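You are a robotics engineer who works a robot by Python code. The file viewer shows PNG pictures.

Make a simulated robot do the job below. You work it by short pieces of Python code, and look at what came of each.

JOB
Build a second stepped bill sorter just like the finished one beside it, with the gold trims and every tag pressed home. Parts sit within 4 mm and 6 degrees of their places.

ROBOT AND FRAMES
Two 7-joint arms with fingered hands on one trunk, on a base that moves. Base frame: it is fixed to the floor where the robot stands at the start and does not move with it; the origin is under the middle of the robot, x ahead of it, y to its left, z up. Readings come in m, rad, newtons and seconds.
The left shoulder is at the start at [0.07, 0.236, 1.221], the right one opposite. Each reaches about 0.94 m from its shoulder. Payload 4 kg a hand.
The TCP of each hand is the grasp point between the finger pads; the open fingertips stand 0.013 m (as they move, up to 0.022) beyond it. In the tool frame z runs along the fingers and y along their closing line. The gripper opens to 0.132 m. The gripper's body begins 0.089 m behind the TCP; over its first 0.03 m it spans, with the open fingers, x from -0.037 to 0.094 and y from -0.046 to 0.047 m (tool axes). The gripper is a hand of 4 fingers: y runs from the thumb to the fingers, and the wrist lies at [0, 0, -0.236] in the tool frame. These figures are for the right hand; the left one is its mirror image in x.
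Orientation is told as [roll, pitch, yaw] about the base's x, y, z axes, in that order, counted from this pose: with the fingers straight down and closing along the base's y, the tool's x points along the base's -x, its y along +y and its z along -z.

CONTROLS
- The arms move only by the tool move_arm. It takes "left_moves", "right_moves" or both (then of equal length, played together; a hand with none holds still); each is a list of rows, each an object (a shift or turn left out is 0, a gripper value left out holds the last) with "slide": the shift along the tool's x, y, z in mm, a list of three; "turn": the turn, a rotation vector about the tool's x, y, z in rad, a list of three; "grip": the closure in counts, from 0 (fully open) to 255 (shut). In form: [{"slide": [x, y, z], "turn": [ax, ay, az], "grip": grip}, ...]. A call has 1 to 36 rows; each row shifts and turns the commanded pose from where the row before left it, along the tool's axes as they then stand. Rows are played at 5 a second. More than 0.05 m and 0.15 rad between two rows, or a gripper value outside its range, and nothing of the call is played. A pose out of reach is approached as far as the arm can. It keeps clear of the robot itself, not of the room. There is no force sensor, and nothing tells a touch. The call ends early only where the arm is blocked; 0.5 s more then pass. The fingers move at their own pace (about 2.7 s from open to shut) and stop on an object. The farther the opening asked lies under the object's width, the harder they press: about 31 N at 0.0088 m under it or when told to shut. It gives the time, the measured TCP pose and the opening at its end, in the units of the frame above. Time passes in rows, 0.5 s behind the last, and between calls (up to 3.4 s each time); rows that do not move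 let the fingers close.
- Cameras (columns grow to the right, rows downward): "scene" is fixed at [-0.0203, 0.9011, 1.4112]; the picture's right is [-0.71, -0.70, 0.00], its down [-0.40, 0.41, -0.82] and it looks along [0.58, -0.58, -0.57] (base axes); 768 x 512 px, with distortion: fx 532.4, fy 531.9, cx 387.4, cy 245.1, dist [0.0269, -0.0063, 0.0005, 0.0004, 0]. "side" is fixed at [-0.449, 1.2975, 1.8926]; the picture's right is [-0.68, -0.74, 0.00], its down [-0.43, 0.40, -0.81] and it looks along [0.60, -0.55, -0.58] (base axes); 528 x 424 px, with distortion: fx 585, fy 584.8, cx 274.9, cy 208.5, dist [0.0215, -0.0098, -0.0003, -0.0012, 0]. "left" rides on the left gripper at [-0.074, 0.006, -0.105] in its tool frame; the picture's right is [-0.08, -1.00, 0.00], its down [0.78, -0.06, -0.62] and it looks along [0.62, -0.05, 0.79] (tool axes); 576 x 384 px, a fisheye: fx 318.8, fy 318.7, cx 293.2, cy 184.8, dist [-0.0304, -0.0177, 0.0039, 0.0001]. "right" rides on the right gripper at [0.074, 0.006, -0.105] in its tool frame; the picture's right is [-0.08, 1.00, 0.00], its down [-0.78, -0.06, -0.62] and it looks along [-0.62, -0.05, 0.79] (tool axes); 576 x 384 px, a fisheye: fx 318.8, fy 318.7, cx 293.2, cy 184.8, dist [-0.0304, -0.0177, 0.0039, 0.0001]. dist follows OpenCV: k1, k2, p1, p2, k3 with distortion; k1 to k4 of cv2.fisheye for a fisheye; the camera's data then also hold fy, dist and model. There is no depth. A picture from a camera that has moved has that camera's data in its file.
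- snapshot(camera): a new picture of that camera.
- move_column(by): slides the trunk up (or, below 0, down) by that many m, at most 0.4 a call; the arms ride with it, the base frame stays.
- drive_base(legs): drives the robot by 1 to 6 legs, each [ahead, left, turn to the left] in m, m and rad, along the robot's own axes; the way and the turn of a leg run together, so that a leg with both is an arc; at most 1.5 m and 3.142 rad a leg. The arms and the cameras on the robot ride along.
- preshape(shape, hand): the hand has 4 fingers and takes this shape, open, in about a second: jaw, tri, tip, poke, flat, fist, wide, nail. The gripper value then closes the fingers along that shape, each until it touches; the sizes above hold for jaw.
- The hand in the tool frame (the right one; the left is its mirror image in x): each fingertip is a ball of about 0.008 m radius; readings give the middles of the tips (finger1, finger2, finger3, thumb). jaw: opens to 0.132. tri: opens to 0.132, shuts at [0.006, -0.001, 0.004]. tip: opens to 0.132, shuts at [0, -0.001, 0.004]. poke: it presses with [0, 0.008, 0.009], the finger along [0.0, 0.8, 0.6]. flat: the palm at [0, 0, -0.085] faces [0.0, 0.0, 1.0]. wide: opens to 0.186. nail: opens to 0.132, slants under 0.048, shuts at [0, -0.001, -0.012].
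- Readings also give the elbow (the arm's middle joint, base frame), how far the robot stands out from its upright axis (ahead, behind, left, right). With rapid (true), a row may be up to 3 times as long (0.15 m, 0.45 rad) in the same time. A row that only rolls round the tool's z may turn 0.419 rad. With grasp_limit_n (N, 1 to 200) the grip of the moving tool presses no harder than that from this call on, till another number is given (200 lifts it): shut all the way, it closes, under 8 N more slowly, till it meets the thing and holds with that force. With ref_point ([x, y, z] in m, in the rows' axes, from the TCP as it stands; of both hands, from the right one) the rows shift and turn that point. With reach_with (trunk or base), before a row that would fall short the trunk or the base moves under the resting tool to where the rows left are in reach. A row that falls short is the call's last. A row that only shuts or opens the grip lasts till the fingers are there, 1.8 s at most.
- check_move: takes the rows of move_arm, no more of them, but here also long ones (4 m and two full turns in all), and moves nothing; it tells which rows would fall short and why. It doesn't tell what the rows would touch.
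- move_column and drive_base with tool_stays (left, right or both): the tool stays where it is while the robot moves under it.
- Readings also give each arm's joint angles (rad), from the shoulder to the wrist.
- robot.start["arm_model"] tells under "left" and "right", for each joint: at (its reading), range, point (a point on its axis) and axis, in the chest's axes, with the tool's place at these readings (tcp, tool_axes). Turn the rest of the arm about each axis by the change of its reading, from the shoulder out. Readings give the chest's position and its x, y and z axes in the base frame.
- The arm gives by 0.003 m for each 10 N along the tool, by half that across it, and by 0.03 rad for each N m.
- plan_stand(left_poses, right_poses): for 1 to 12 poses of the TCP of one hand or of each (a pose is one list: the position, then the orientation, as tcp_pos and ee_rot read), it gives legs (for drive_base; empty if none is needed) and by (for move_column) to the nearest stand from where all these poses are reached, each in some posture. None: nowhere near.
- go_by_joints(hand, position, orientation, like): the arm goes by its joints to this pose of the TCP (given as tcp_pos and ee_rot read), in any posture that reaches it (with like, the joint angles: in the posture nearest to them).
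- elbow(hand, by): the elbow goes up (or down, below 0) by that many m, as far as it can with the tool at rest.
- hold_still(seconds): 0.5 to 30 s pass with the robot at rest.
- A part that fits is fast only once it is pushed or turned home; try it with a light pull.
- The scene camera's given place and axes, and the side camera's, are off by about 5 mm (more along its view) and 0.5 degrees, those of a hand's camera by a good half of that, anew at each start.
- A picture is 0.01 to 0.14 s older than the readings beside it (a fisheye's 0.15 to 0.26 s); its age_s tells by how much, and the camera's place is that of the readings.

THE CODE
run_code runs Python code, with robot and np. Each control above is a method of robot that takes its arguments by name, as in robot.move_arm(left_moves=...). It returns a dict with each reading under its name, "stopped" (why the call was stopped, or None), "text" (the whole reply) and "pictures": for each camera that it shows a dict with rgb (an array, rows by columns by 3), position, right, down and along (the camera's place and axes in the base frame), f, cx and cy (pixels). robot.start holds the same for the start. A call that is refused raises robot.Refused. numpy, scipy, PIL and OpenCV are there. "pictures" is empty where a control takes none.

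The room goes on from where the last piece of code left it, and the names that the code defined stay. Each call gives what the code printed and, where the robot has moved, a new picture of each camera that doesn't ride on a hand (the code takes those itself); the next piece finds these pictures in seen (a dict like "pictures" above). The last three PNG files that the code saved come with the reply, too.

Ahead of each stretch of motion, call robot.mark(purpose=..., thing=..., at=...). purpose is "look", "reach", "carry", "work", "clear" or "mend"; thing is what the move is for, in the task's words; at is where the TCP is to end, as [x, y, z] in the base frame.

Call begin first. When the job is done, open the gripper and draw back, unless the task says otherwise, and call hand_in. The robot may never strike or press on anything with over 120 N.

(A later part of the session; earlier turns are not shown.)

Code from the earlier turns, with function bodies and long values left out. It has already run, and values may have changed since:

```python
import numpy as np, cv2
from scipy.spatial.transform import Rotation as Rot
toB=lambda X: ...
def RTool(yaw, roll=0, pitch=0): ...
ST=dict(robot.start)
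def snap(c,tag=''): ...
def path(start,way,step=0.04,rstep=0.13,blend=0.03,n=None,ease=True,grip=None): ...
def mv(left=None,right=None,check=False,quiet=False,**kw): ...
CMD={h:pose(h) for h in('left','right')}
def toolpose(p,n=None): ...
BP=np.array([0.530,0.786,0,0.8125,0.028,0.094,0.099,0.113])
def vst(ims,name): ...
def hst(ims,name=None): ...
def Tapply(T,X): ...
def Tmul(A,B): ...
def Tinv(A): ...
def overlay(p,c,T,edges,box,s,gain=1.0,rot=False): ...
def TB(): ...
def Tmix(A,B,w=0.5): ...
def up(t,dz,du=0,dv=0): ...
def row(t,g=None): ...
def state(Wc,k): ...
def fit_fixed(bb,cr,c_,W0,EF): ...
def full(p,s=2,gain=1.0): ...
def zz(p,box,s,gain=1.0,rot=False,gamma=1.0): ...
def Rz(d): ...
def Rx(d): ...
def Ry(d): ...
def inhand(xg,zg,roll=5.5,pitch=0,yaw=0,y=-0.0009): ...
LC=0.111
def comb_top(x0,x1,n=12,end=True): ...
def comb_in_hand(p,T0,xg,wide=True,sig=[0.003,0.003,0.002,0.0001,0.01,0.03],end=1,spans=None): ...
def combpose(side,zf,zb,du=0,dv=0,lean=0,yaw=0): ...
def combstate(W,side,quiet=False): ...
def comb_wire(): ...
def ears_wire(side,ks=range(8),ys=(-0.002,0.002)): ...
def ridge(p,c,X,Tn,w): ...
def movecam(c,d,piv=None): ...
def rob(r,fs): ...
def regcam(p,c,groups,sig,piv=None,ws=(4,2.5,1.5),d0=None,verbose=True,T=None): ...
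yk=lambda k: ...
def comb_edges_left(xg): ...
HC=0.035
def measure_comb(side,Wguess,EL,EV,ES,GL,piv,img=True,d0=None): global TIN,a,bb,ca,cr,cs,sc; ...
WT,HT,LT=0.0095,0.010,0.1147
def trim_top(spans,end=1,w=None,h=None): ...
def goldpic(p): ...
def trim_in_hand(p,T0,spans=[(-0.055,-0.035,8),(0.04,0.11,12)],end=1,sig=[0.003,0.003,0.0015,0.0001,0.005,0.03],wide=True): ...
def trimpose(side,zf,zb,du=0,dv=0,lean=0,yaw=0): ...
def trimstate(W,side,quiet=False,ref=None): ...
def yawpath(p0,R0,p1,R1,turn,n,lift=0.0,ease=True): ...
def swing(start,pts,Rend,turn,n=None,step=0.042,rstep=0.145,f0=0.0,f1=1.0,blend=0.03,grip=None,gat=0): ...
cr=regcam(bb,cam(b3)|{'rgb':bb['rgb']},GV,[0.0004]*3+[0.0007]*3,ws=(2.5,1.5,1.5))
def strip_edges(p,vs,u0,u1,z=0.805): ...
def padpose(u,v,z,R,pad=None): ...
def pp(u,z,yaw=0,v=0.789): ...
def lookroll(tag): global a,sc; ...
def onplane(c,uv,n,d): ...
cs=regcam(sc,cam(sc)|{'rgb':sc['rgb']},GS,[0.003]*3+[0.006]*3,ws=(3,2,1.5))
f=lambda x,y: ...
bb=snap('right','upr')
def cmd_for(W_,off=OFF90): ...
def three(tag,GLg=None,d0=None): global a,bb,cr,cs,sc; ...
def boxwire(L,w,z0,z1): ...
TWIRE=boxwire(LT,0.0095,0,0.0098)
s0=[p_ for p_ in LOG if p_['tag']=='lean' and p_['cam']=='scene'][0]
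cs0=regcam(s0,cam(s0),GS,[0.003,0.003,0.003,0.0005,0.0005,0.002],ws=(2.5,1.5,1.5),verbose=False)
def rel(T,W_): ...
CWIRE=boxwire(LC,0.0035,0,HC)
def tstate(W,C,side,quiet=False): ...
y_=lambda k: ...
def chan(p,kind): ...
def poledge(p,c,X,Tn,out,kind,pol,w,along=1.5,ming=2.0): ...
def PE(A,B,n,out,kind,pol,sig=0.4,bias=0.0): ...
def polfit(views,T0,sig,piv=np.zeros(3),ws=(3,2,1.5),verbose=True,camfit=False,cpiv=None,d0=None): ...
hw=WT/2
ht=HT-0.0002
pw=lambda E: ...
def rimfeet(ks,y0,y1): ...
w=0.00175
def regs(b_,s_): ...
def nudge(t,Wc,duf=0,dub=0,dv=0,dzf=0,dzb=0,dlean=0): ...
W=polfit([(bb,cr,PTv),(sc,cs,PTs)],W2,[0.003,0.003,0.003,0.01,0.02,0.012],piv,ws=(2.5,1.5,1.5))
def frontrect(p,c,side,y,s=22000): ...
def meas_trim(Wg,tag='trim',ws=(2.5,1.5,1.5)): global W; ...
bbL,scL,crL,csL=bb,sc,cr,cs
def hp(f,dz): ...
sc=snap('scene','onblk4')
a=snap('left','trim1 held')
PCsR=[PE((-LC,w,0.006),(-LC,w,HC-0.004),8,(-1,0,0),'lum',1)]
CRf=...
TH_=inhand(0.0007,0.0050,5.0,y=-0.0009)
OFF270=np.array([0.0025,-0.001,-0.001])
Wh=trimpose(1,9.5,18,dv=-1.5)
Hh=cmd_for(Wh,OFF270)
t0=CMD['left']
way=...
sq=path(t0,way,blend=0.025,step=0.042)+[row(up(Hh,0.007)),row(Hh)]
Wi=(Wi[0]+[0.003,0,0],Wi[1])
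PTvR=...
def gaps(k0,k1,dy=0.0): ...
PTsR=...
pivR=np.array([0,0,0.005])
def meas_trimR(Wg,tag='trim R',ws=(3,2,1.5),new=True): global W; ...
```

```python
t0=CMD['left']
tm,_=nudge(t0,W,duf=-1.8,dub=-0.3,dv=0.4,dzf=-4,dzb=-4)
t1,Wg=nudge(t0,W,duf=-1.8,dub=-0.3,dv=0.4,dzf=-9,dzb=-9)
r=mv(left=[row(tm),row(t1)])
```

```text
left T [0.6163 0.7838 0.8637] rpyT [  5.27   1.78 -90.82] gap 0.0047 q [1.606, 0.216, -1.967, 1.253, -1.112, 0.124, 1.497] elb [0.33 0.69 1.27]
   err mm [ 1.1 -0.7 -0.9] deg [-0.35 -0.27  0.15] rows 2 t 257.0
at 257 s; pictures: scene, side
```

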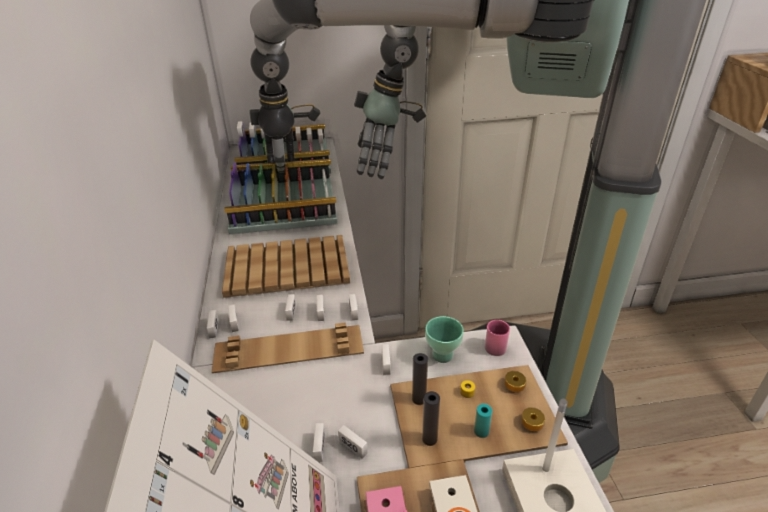

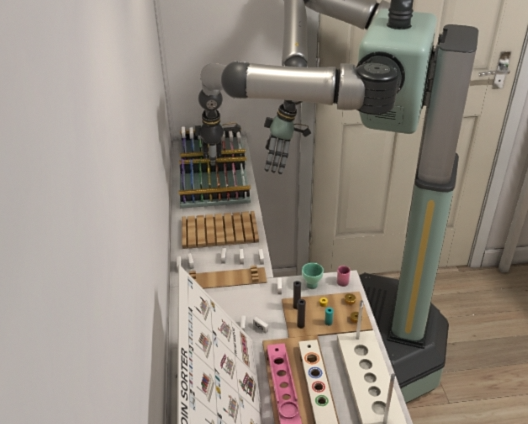

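```python
o1=meas_trimR(Wg)
```

```text
viewer [ 0.37 -0.27  0.32  0.05 -0.03 -0.41] scene [ 1.48 -0.35  0.59 -0.03 -0.04 -0.01]
  res [(0.0, 12), (0.2, 12), (0.2, 11), (0.3, 9), (0.4, 5), (-0.0, 5), (0.1, 5), (0.0, 5), (-0.1, 5), (-0.1, 5), (-0.2, 4), (0.5, 2), (-0.3, 5), (-0.1, 5)] d [ 0.44 -0.73 -1.62 -6.57  9.22 -9.45]
 trim: {'uf': -0.77, 'vf': -0.92, 'zf': 1.41, 'ub': 0.66, 'vb': -0.98, 'zb': 6.81, 'lean': -0.79}
at 257 s; pictures: z1.png, z2.png, z3.png
```

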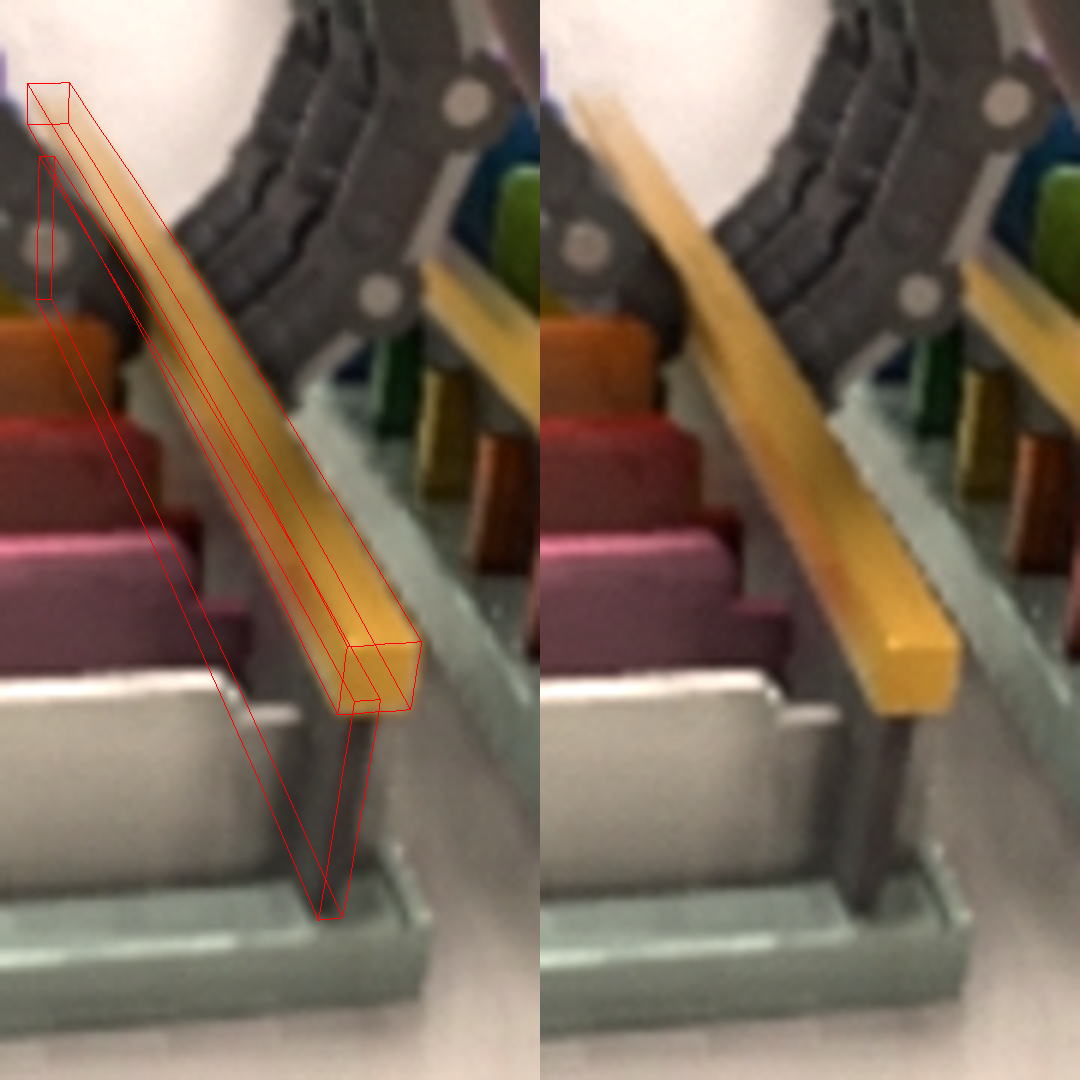

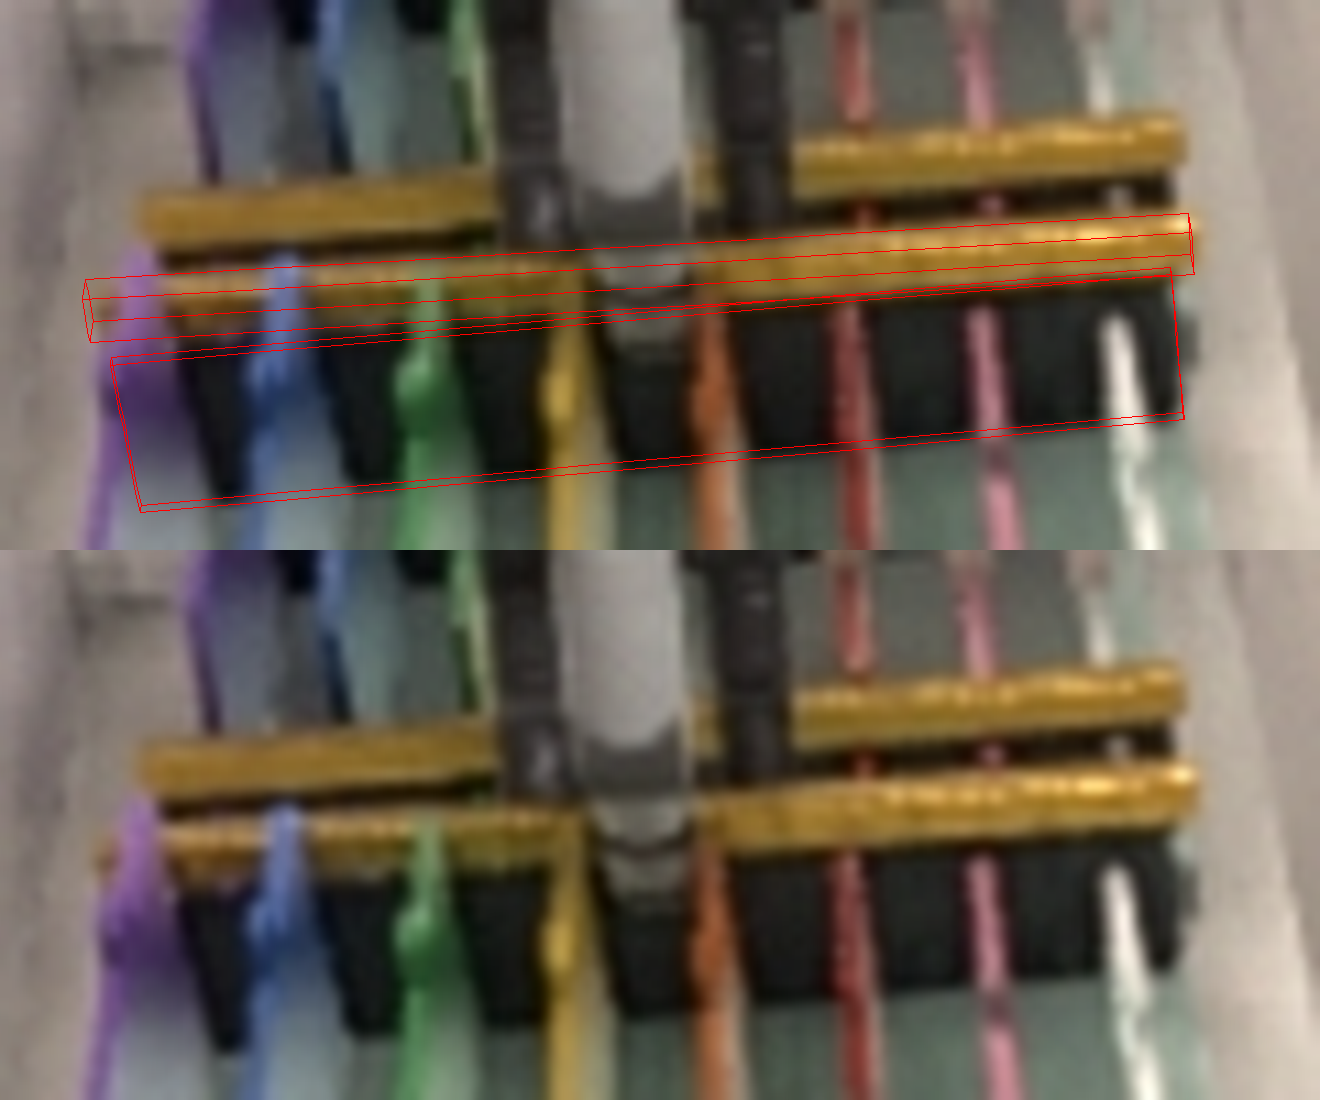

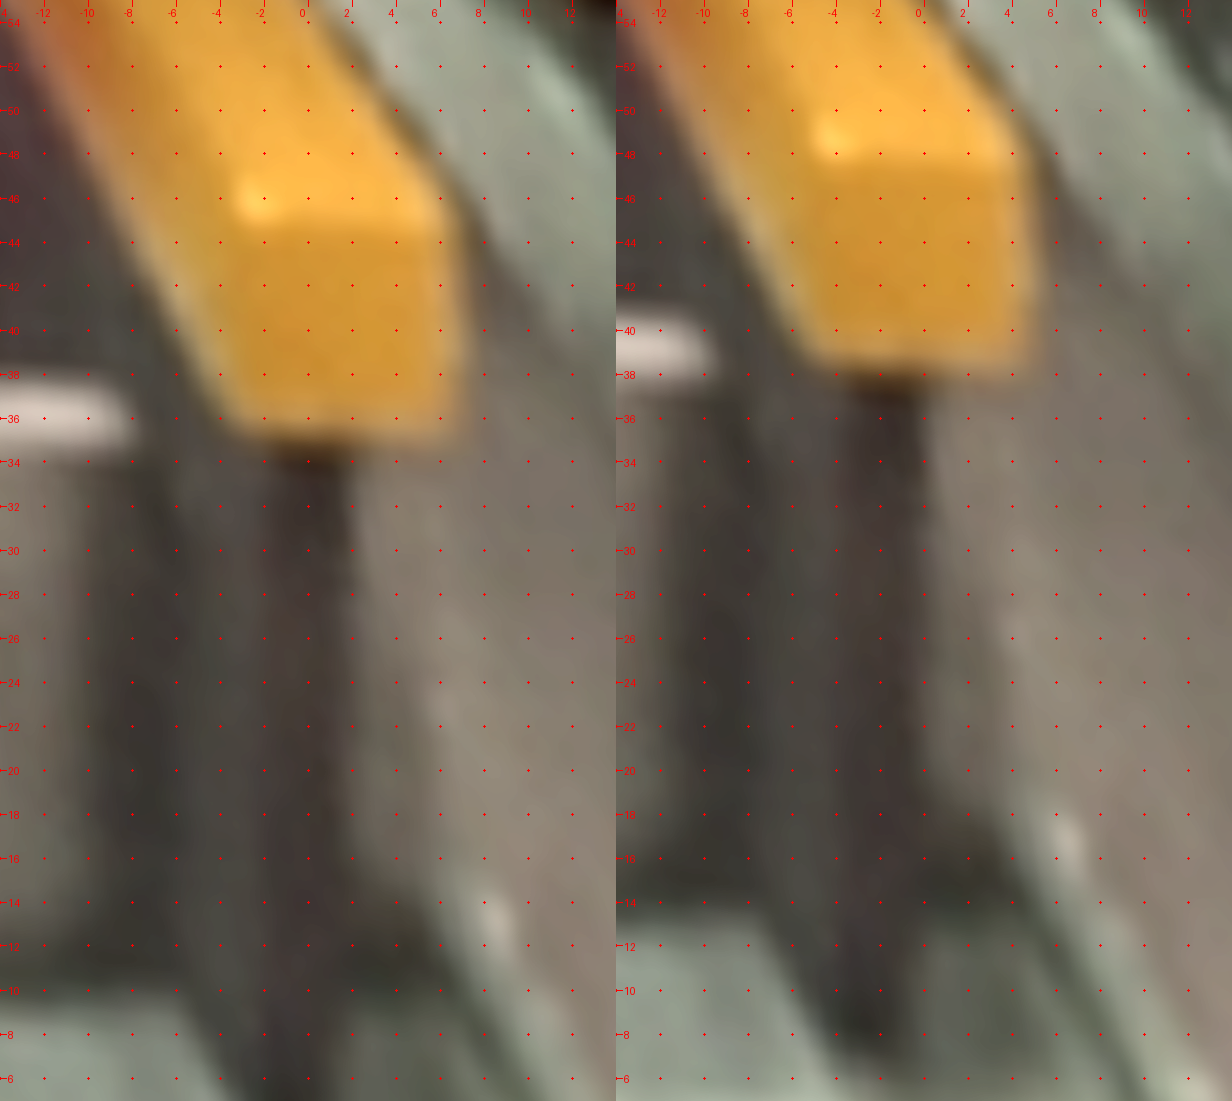

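```python
t0=CMD['left']
tm,_=nudge(t0,W,duf=0.2,dub=0.0,dv=0,dzf=-2,dzb=-1.5)
t1,Wg=nudge(t0,W,duf=0.2,dub=0.0,dv=0,dzf=-4.3,dzb=-3.2)
r=mv(left=[row(tm),row(t1)])
```

```text
left T [0.6144 0.784  0.8596] rpyT [  4.81   2.18 -90.82] gap 0.0048 q [1.602, 0.211, -1.97, 1.253, -1.114, 0.113, 1.501] elb [0.33 0.7  1.27]
   err mm [-0.8 -0.4 -1.2] deg [-0.22  0.19  0.12] rows 2 t 257.9
at 258 s; pictures: scene, side
```

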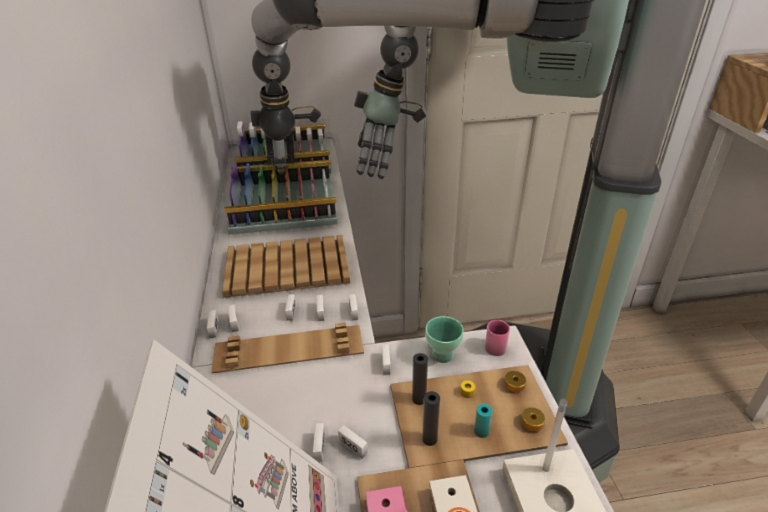

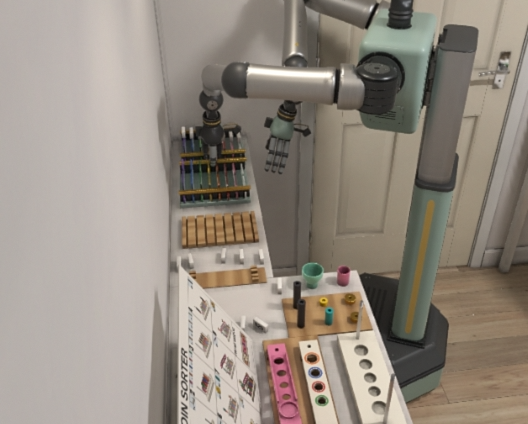

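```python
o1=meas_trimR(Wg)
```

```text
viewer [ 0.42 -0.32  0.39  0.06 -0.07 -0.43] scene [ 1.46 -0.34  0.53 -0.03 -0.04 -0.05]
  res [(0.0, 11), (0.2, 12), (0.2, 12), (0.4, 9), (0.4, 4), (-0.1, 5), (0.1, 5), (0.1, 5), (-0.0, 5), (-0.1, 5), (0.0, 4), (-0.0, 3), (-0.1, 5), None] d [-1.11  1.33  0.9  -6.1  17.96 -5.82]
 trim: {'uf': -2.59, 'vf': -2.16, 'zf': 0.01, 'ub': 0.04, 'vb': -2.19, 'zb': 2.41, 'lean': -1.13}
at 258 s; pictures: z1.png, z2.png, z3.png
```

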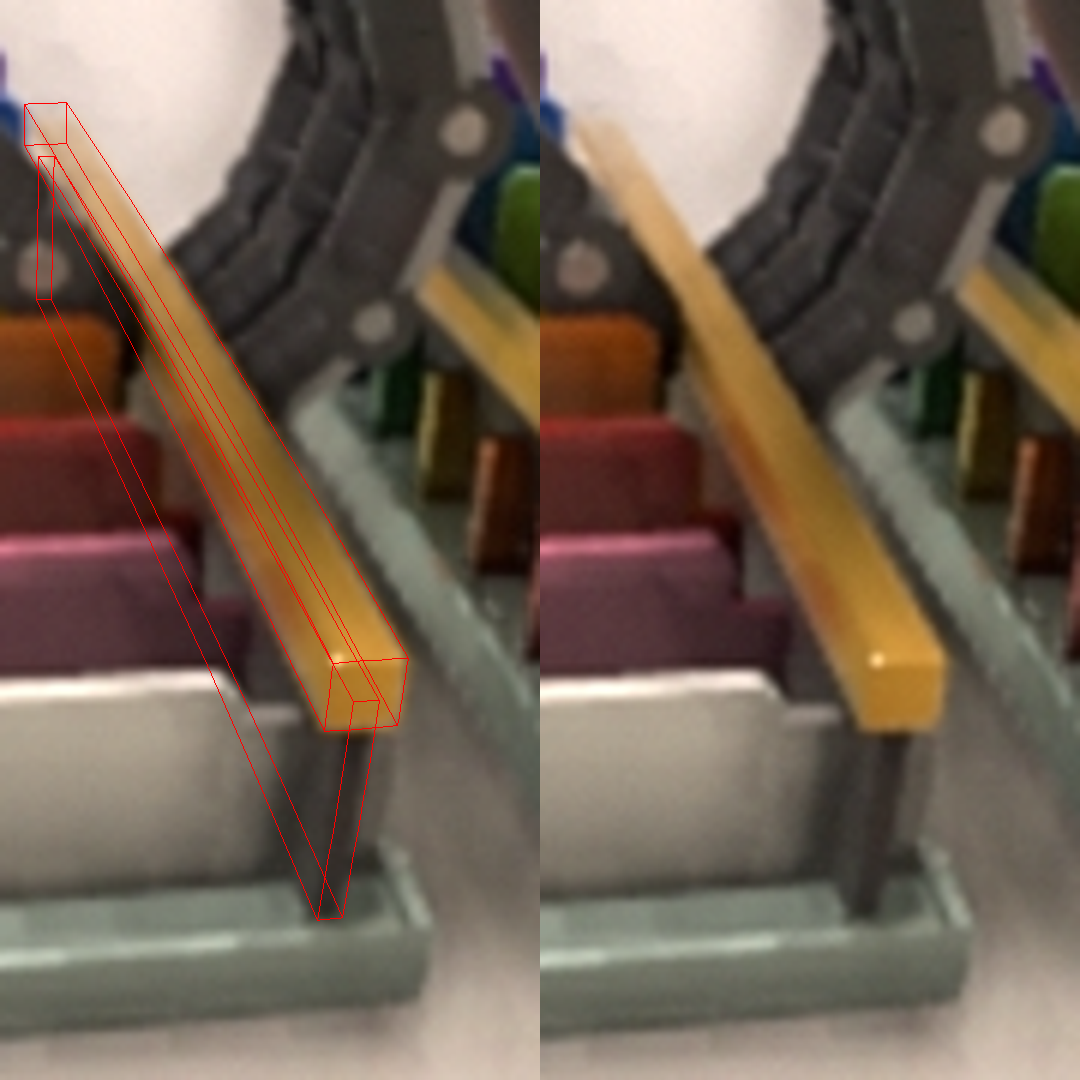

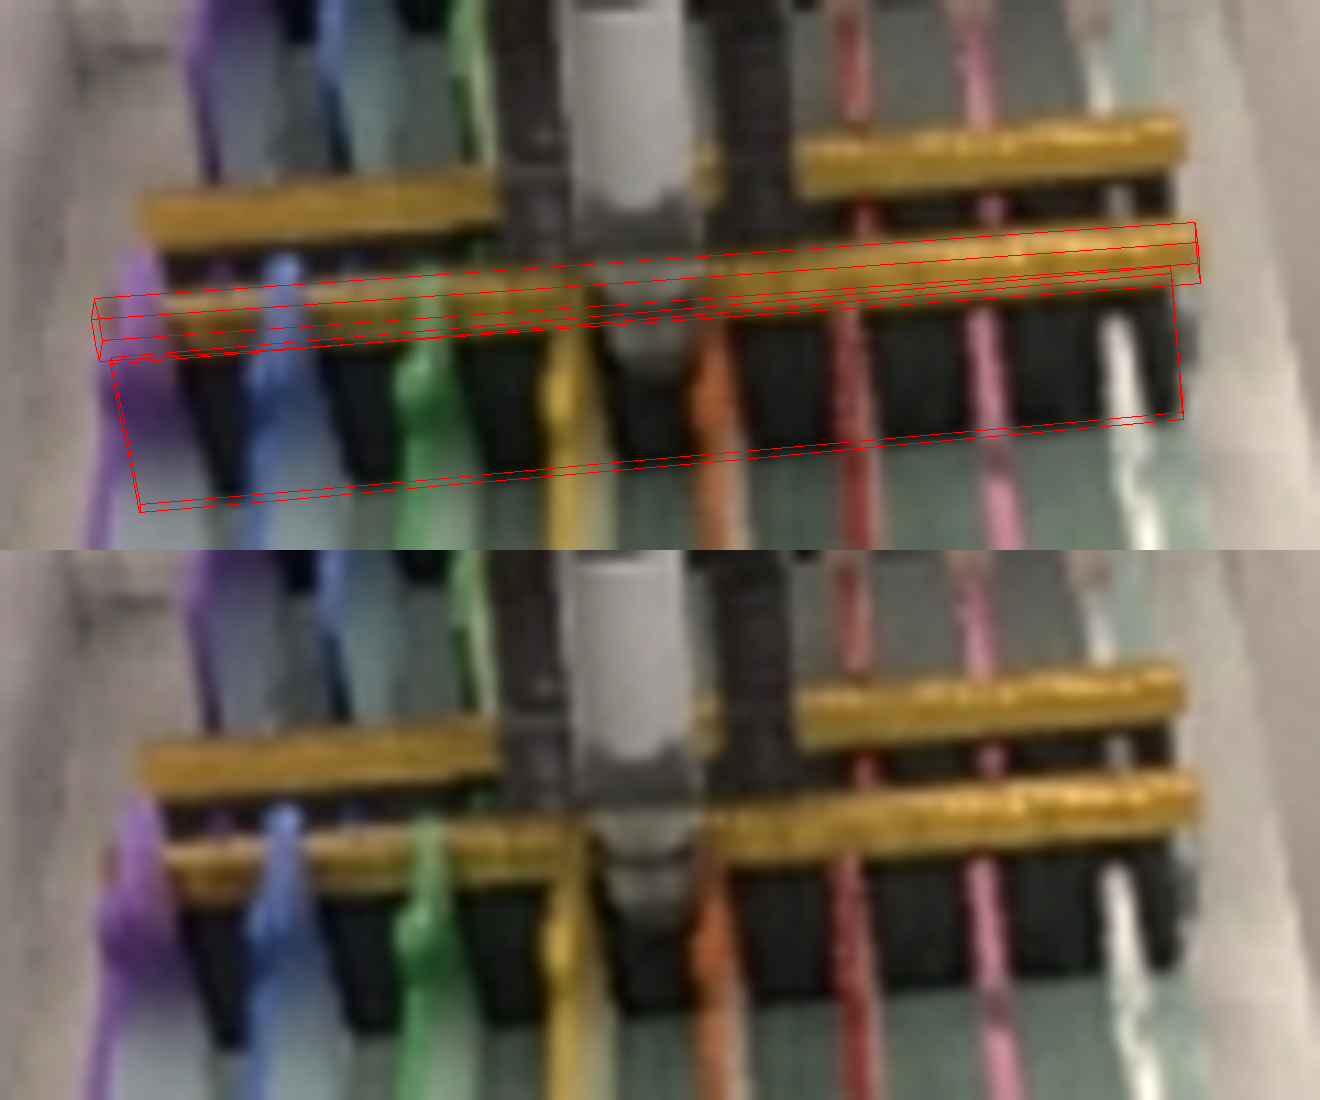

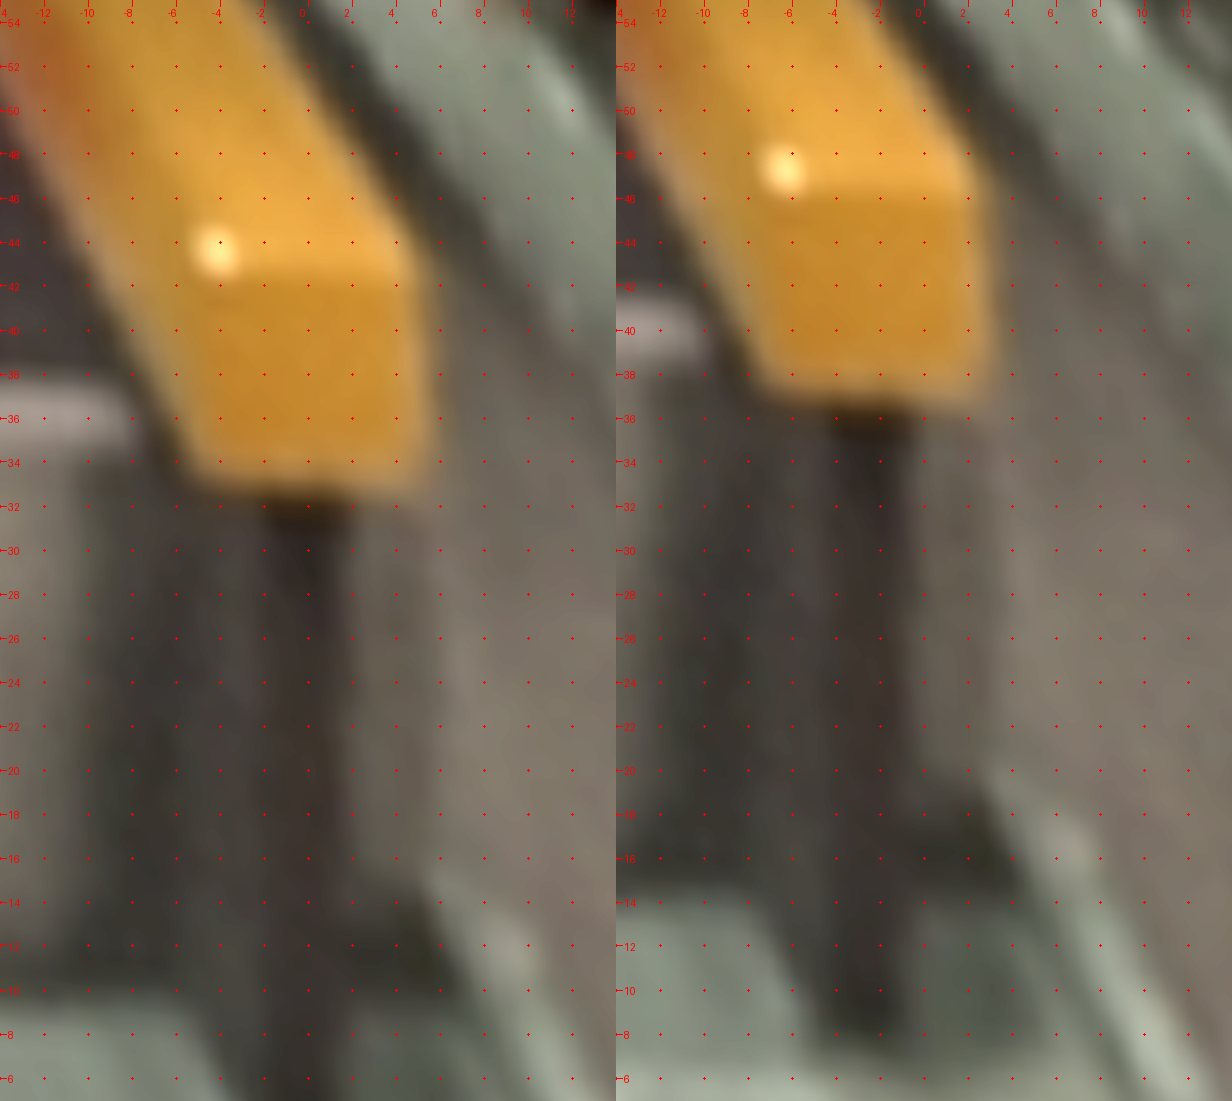

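```python
t0=CMD['left']
s1,_=nudge(t0,W,duf=1.2,dub=0.2,dv=0.2,dzf=0.3,dzb=1.5)
s2,_=nudge(t0,W,duf=2.2,dub=0.4,dv=0.3,dzf=-0.3,dzb=2.2)
s3,Wg=nudge(t0,W,duf=2.7,dub=0.5,dv=0.4,dzf=-1.6,dzb=2.4)
r=mv(left=[row(s1),row(s2),row(s3)])
```

```text
left T [0.6158 0.7845 0.8604] rpyT [  5.04   3.27 -90.31] gap 0.0048 q [1.602, 0.213, -1.969, 1.265, -1.11, 0.089, 1.52] elb [0.33 0.7  1.27]
   err mm [-1.  -0.2 -0.9] deg [-0.13 -0.05  0.07] rows 3 t 258.9
at 259 s; pictures: scene, side
```

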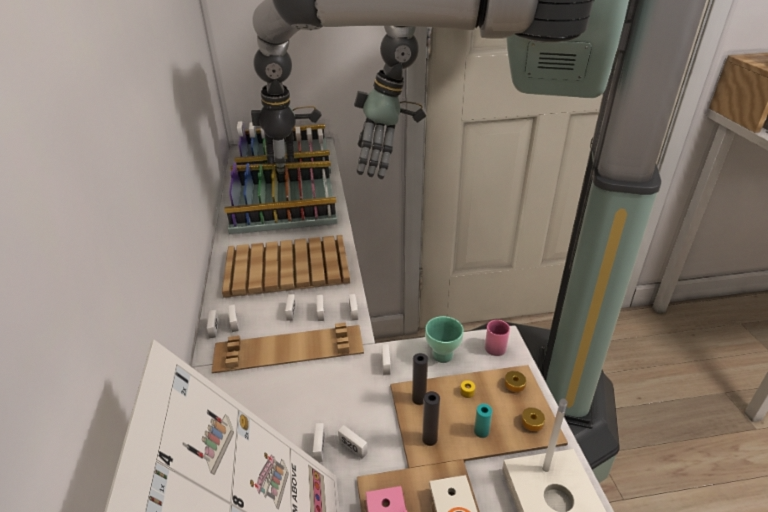

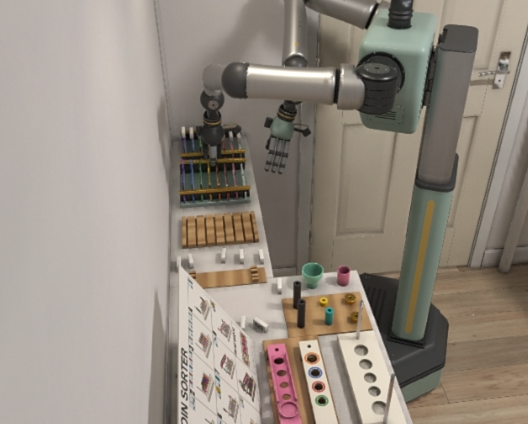

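```python
o1=meas_trimR(Wg)
```

```text
viewer [ 0.37 -0.31  0.34  0.04 -0.02 -0.41] scene [ 1.35 -0.31  0.59 -0.02 -0.04 -0.07]
  res [(0.1, 12), (0.2, 11), (0.2, 11), (0.3, 12), (0.4, 6), (-0.1, 5), (0.1, 5), (0.0, 5), (0.0, 5), (-0.0, 5), (-0.1, 3), (0.2, 4), (-0.2, 5), (-0.1, 5)] d [  1.47   0.5   -0.13  -6.38 -19.95   8.  ]
 trim: {'uf': 0.62, 'vf': -0.05, 'zf': -3.94, 'ub': -0.89, 'vb': -0.32, 'zb': 6.99, 'lean': -1.49}
at 259 s; pictures: z1.png, z2.png, z3.png
```

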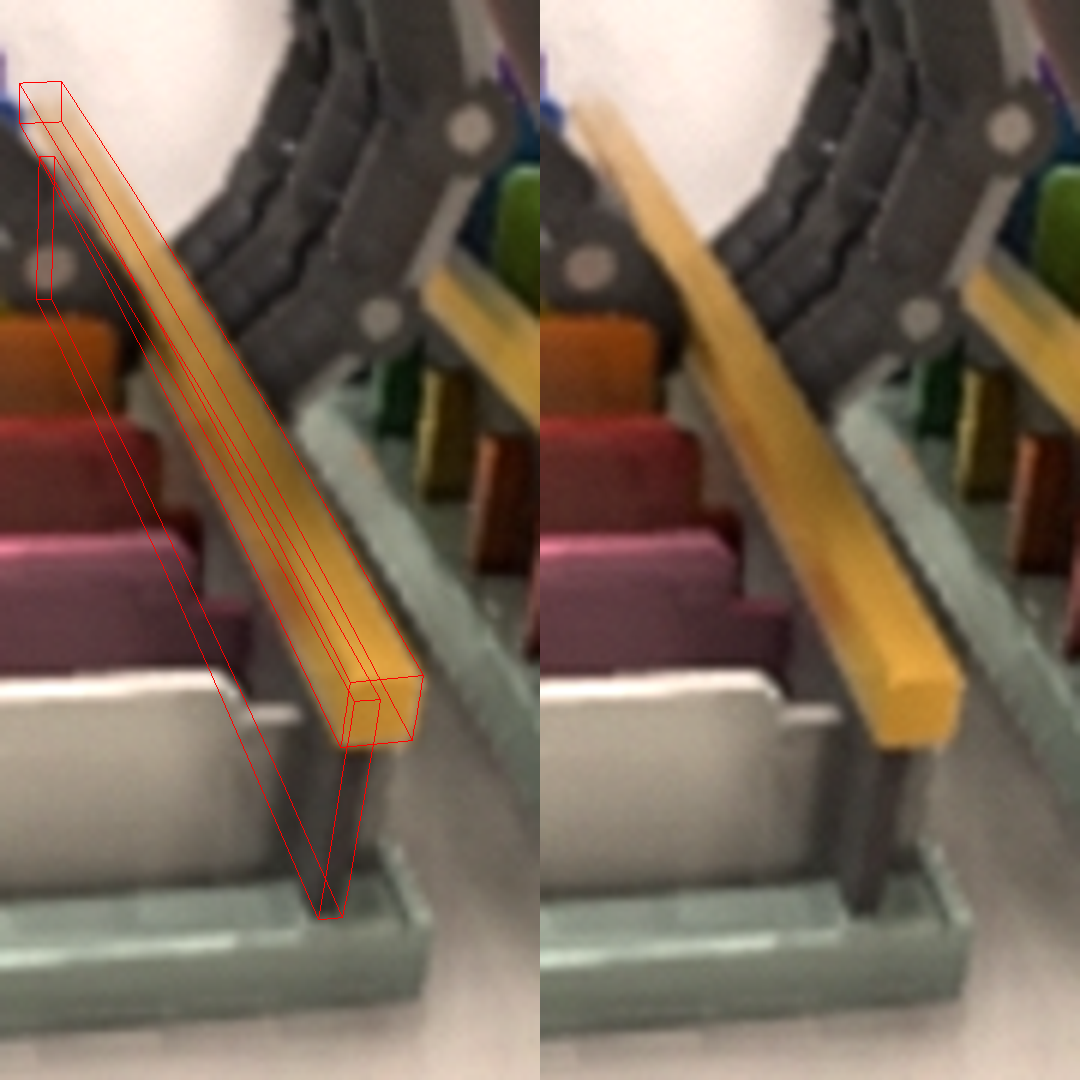

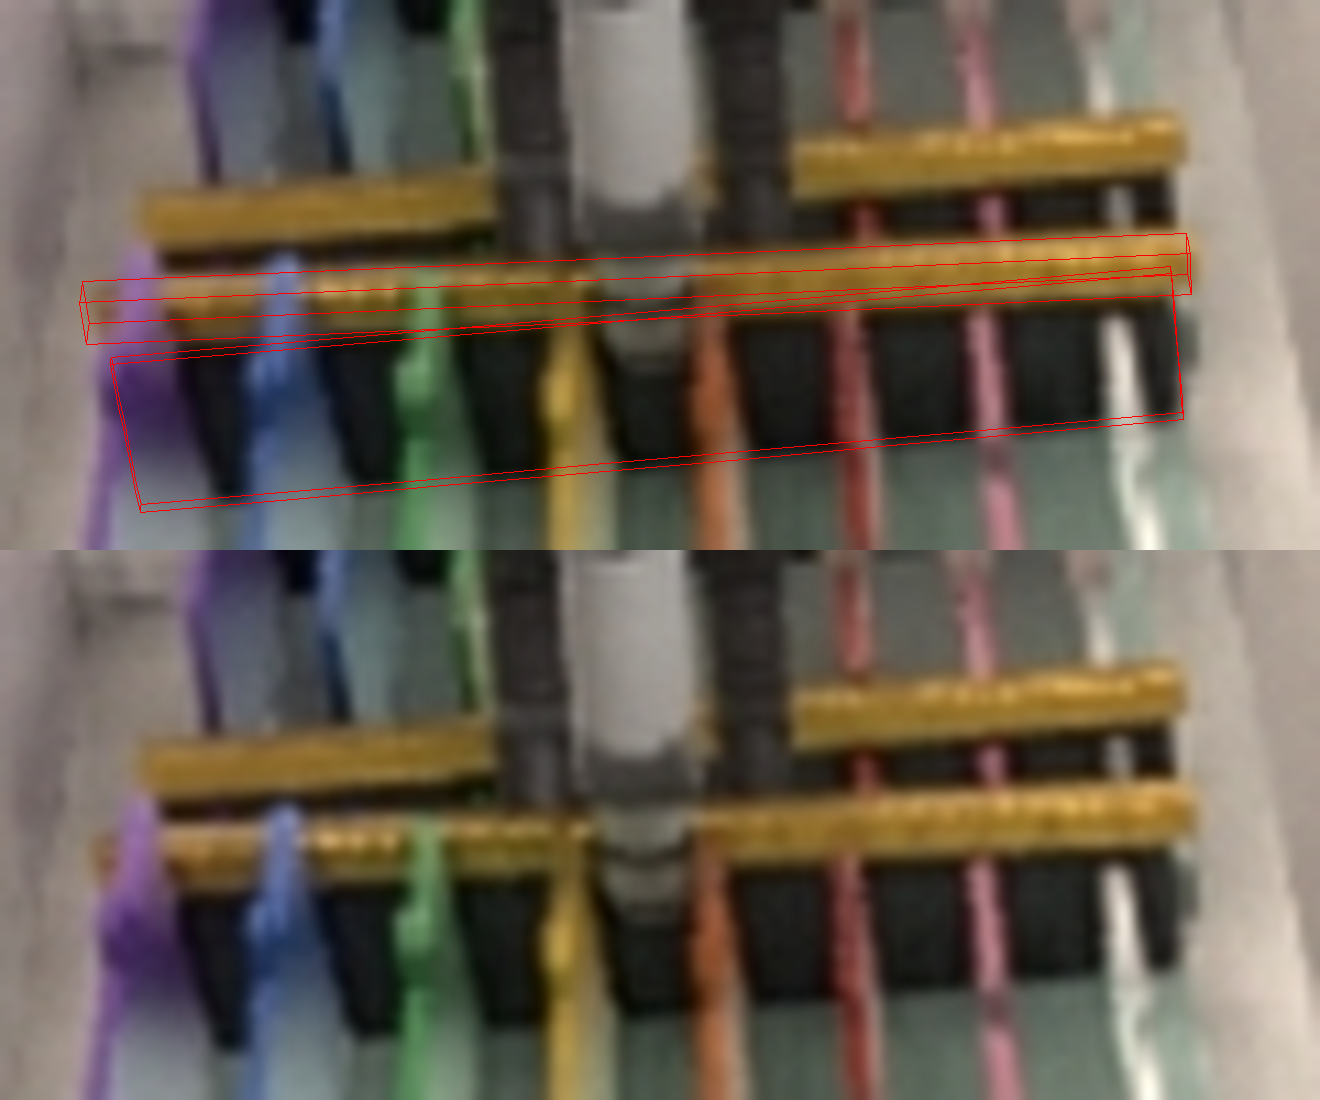

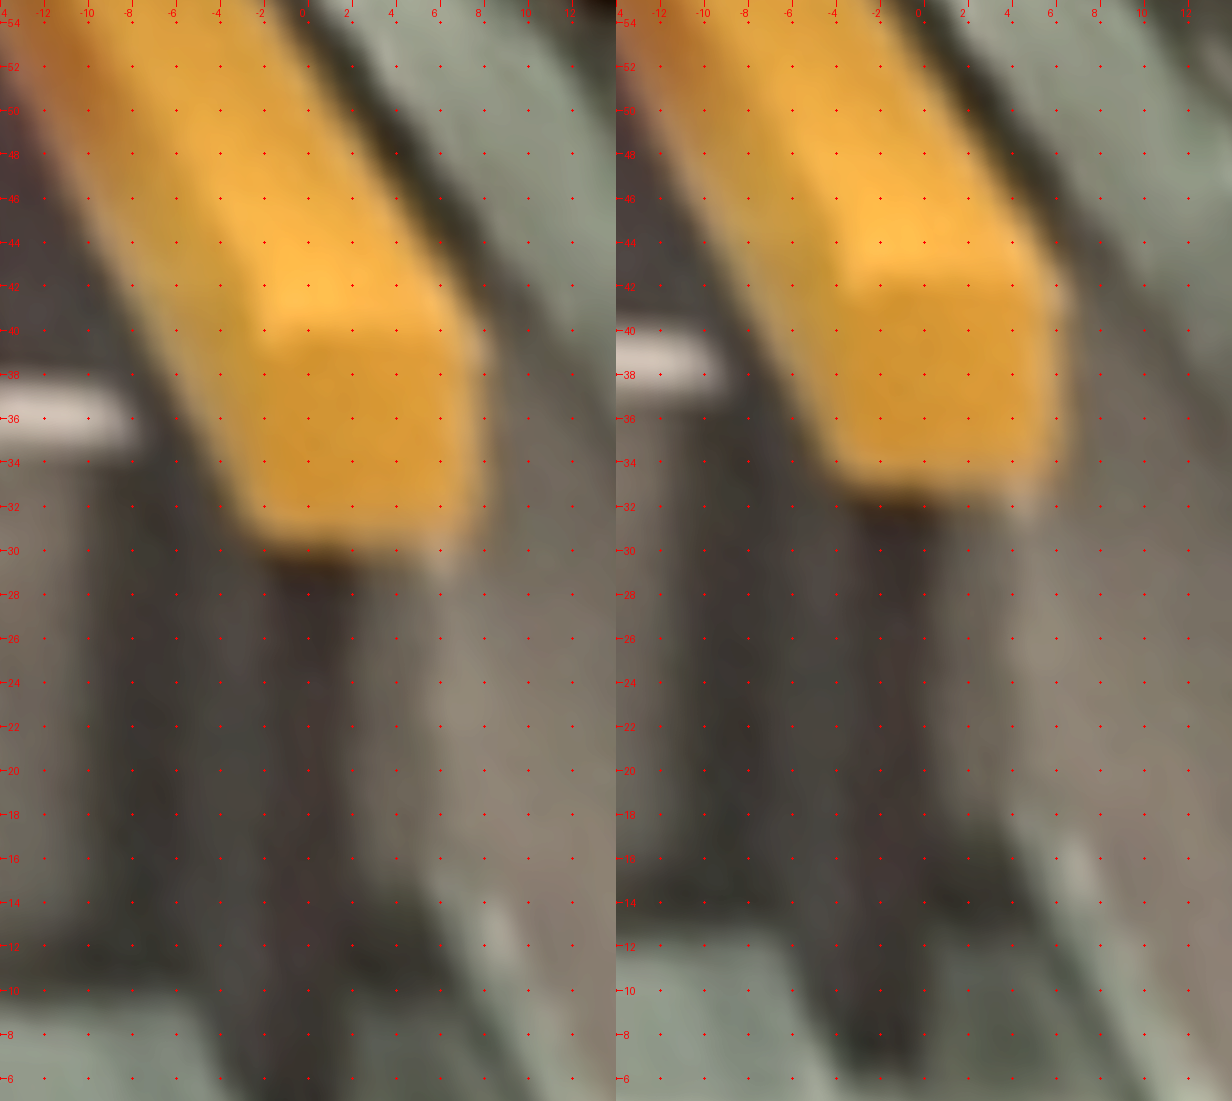

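```python
t0=CMD['left']
robot.mark(purpose='work',thing='gold trim',at=list(toB(t0[0]+[0,0.001,-0.008])))
s1,_=nudge(t0,W,duf=0,dub=0.4,dv=0.9,dzf=0,dzb=-2.5)
s2,_=nudge(t0,W,duf=0,dub=0.7,dv=1.0,dzf=0,dzb=-6.5)
s3,Wg=nudge(t0,W,duf=0,dub=0.8,dv=1.0,dzf=-0.3,dzb=-10.8)
r=mv(left=[row(s1),row(s2),row(s3)])
```

```text
left T [0.6167 0.7857 0.8549] rpyT [  5.39   0.8  -90.31] gap 0.0048 q [1.588, 0.206, -1.967, 1.213, -1.108, 0.141, 1.484] elb [0.33 0.69 1.26]
   err mm [-0.5 -0.4 -0.7] deg [ 0.02 -0.37  0.27] rows 3 t 259.8
at 260 s; pictures: scene, side
```

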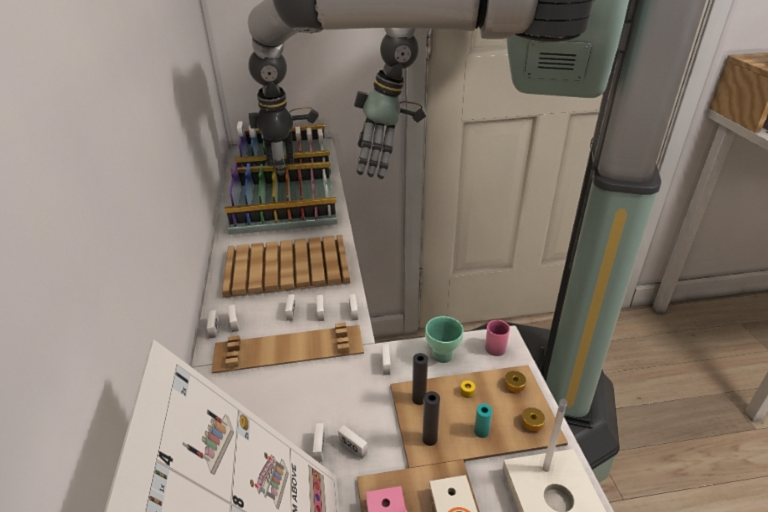

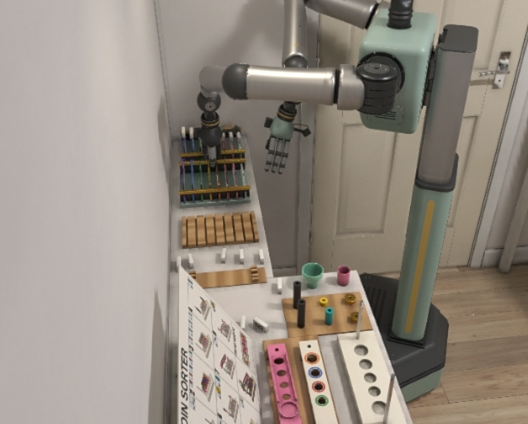

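```python
o1=meas_trimR(Wg)
```

```text
viewer [ 0.1  -0.21  0.35  0.1   0.14 -0.23] scene [ 1.53 -0.3   0.46 -0.02 -0.04 -0.1 ]
  res [(0.0, 12), (0.2, 12), (0.1, 12), (0.2, 10), (0.3, 7), (-0.1, 5), (0.1, 5), (-0.0, 5), (0.1, 5), (-0.0, 5), (-0.0, 5), (0.0, 2), (-0.1, 5), (-0.4, 3)] d [ -0.22  -0.26   1.37  -4.65 -26.05   0.65]
 trim: {'uf': 1.03, 'vf': 0.77, 'zf': -5.85, 'ub': -0.0, 'vb': 0.68, 'zb': 0.55, 'lean': -1.77}
at 260 s; pictures: z1.png, z2.png, z3.png
```

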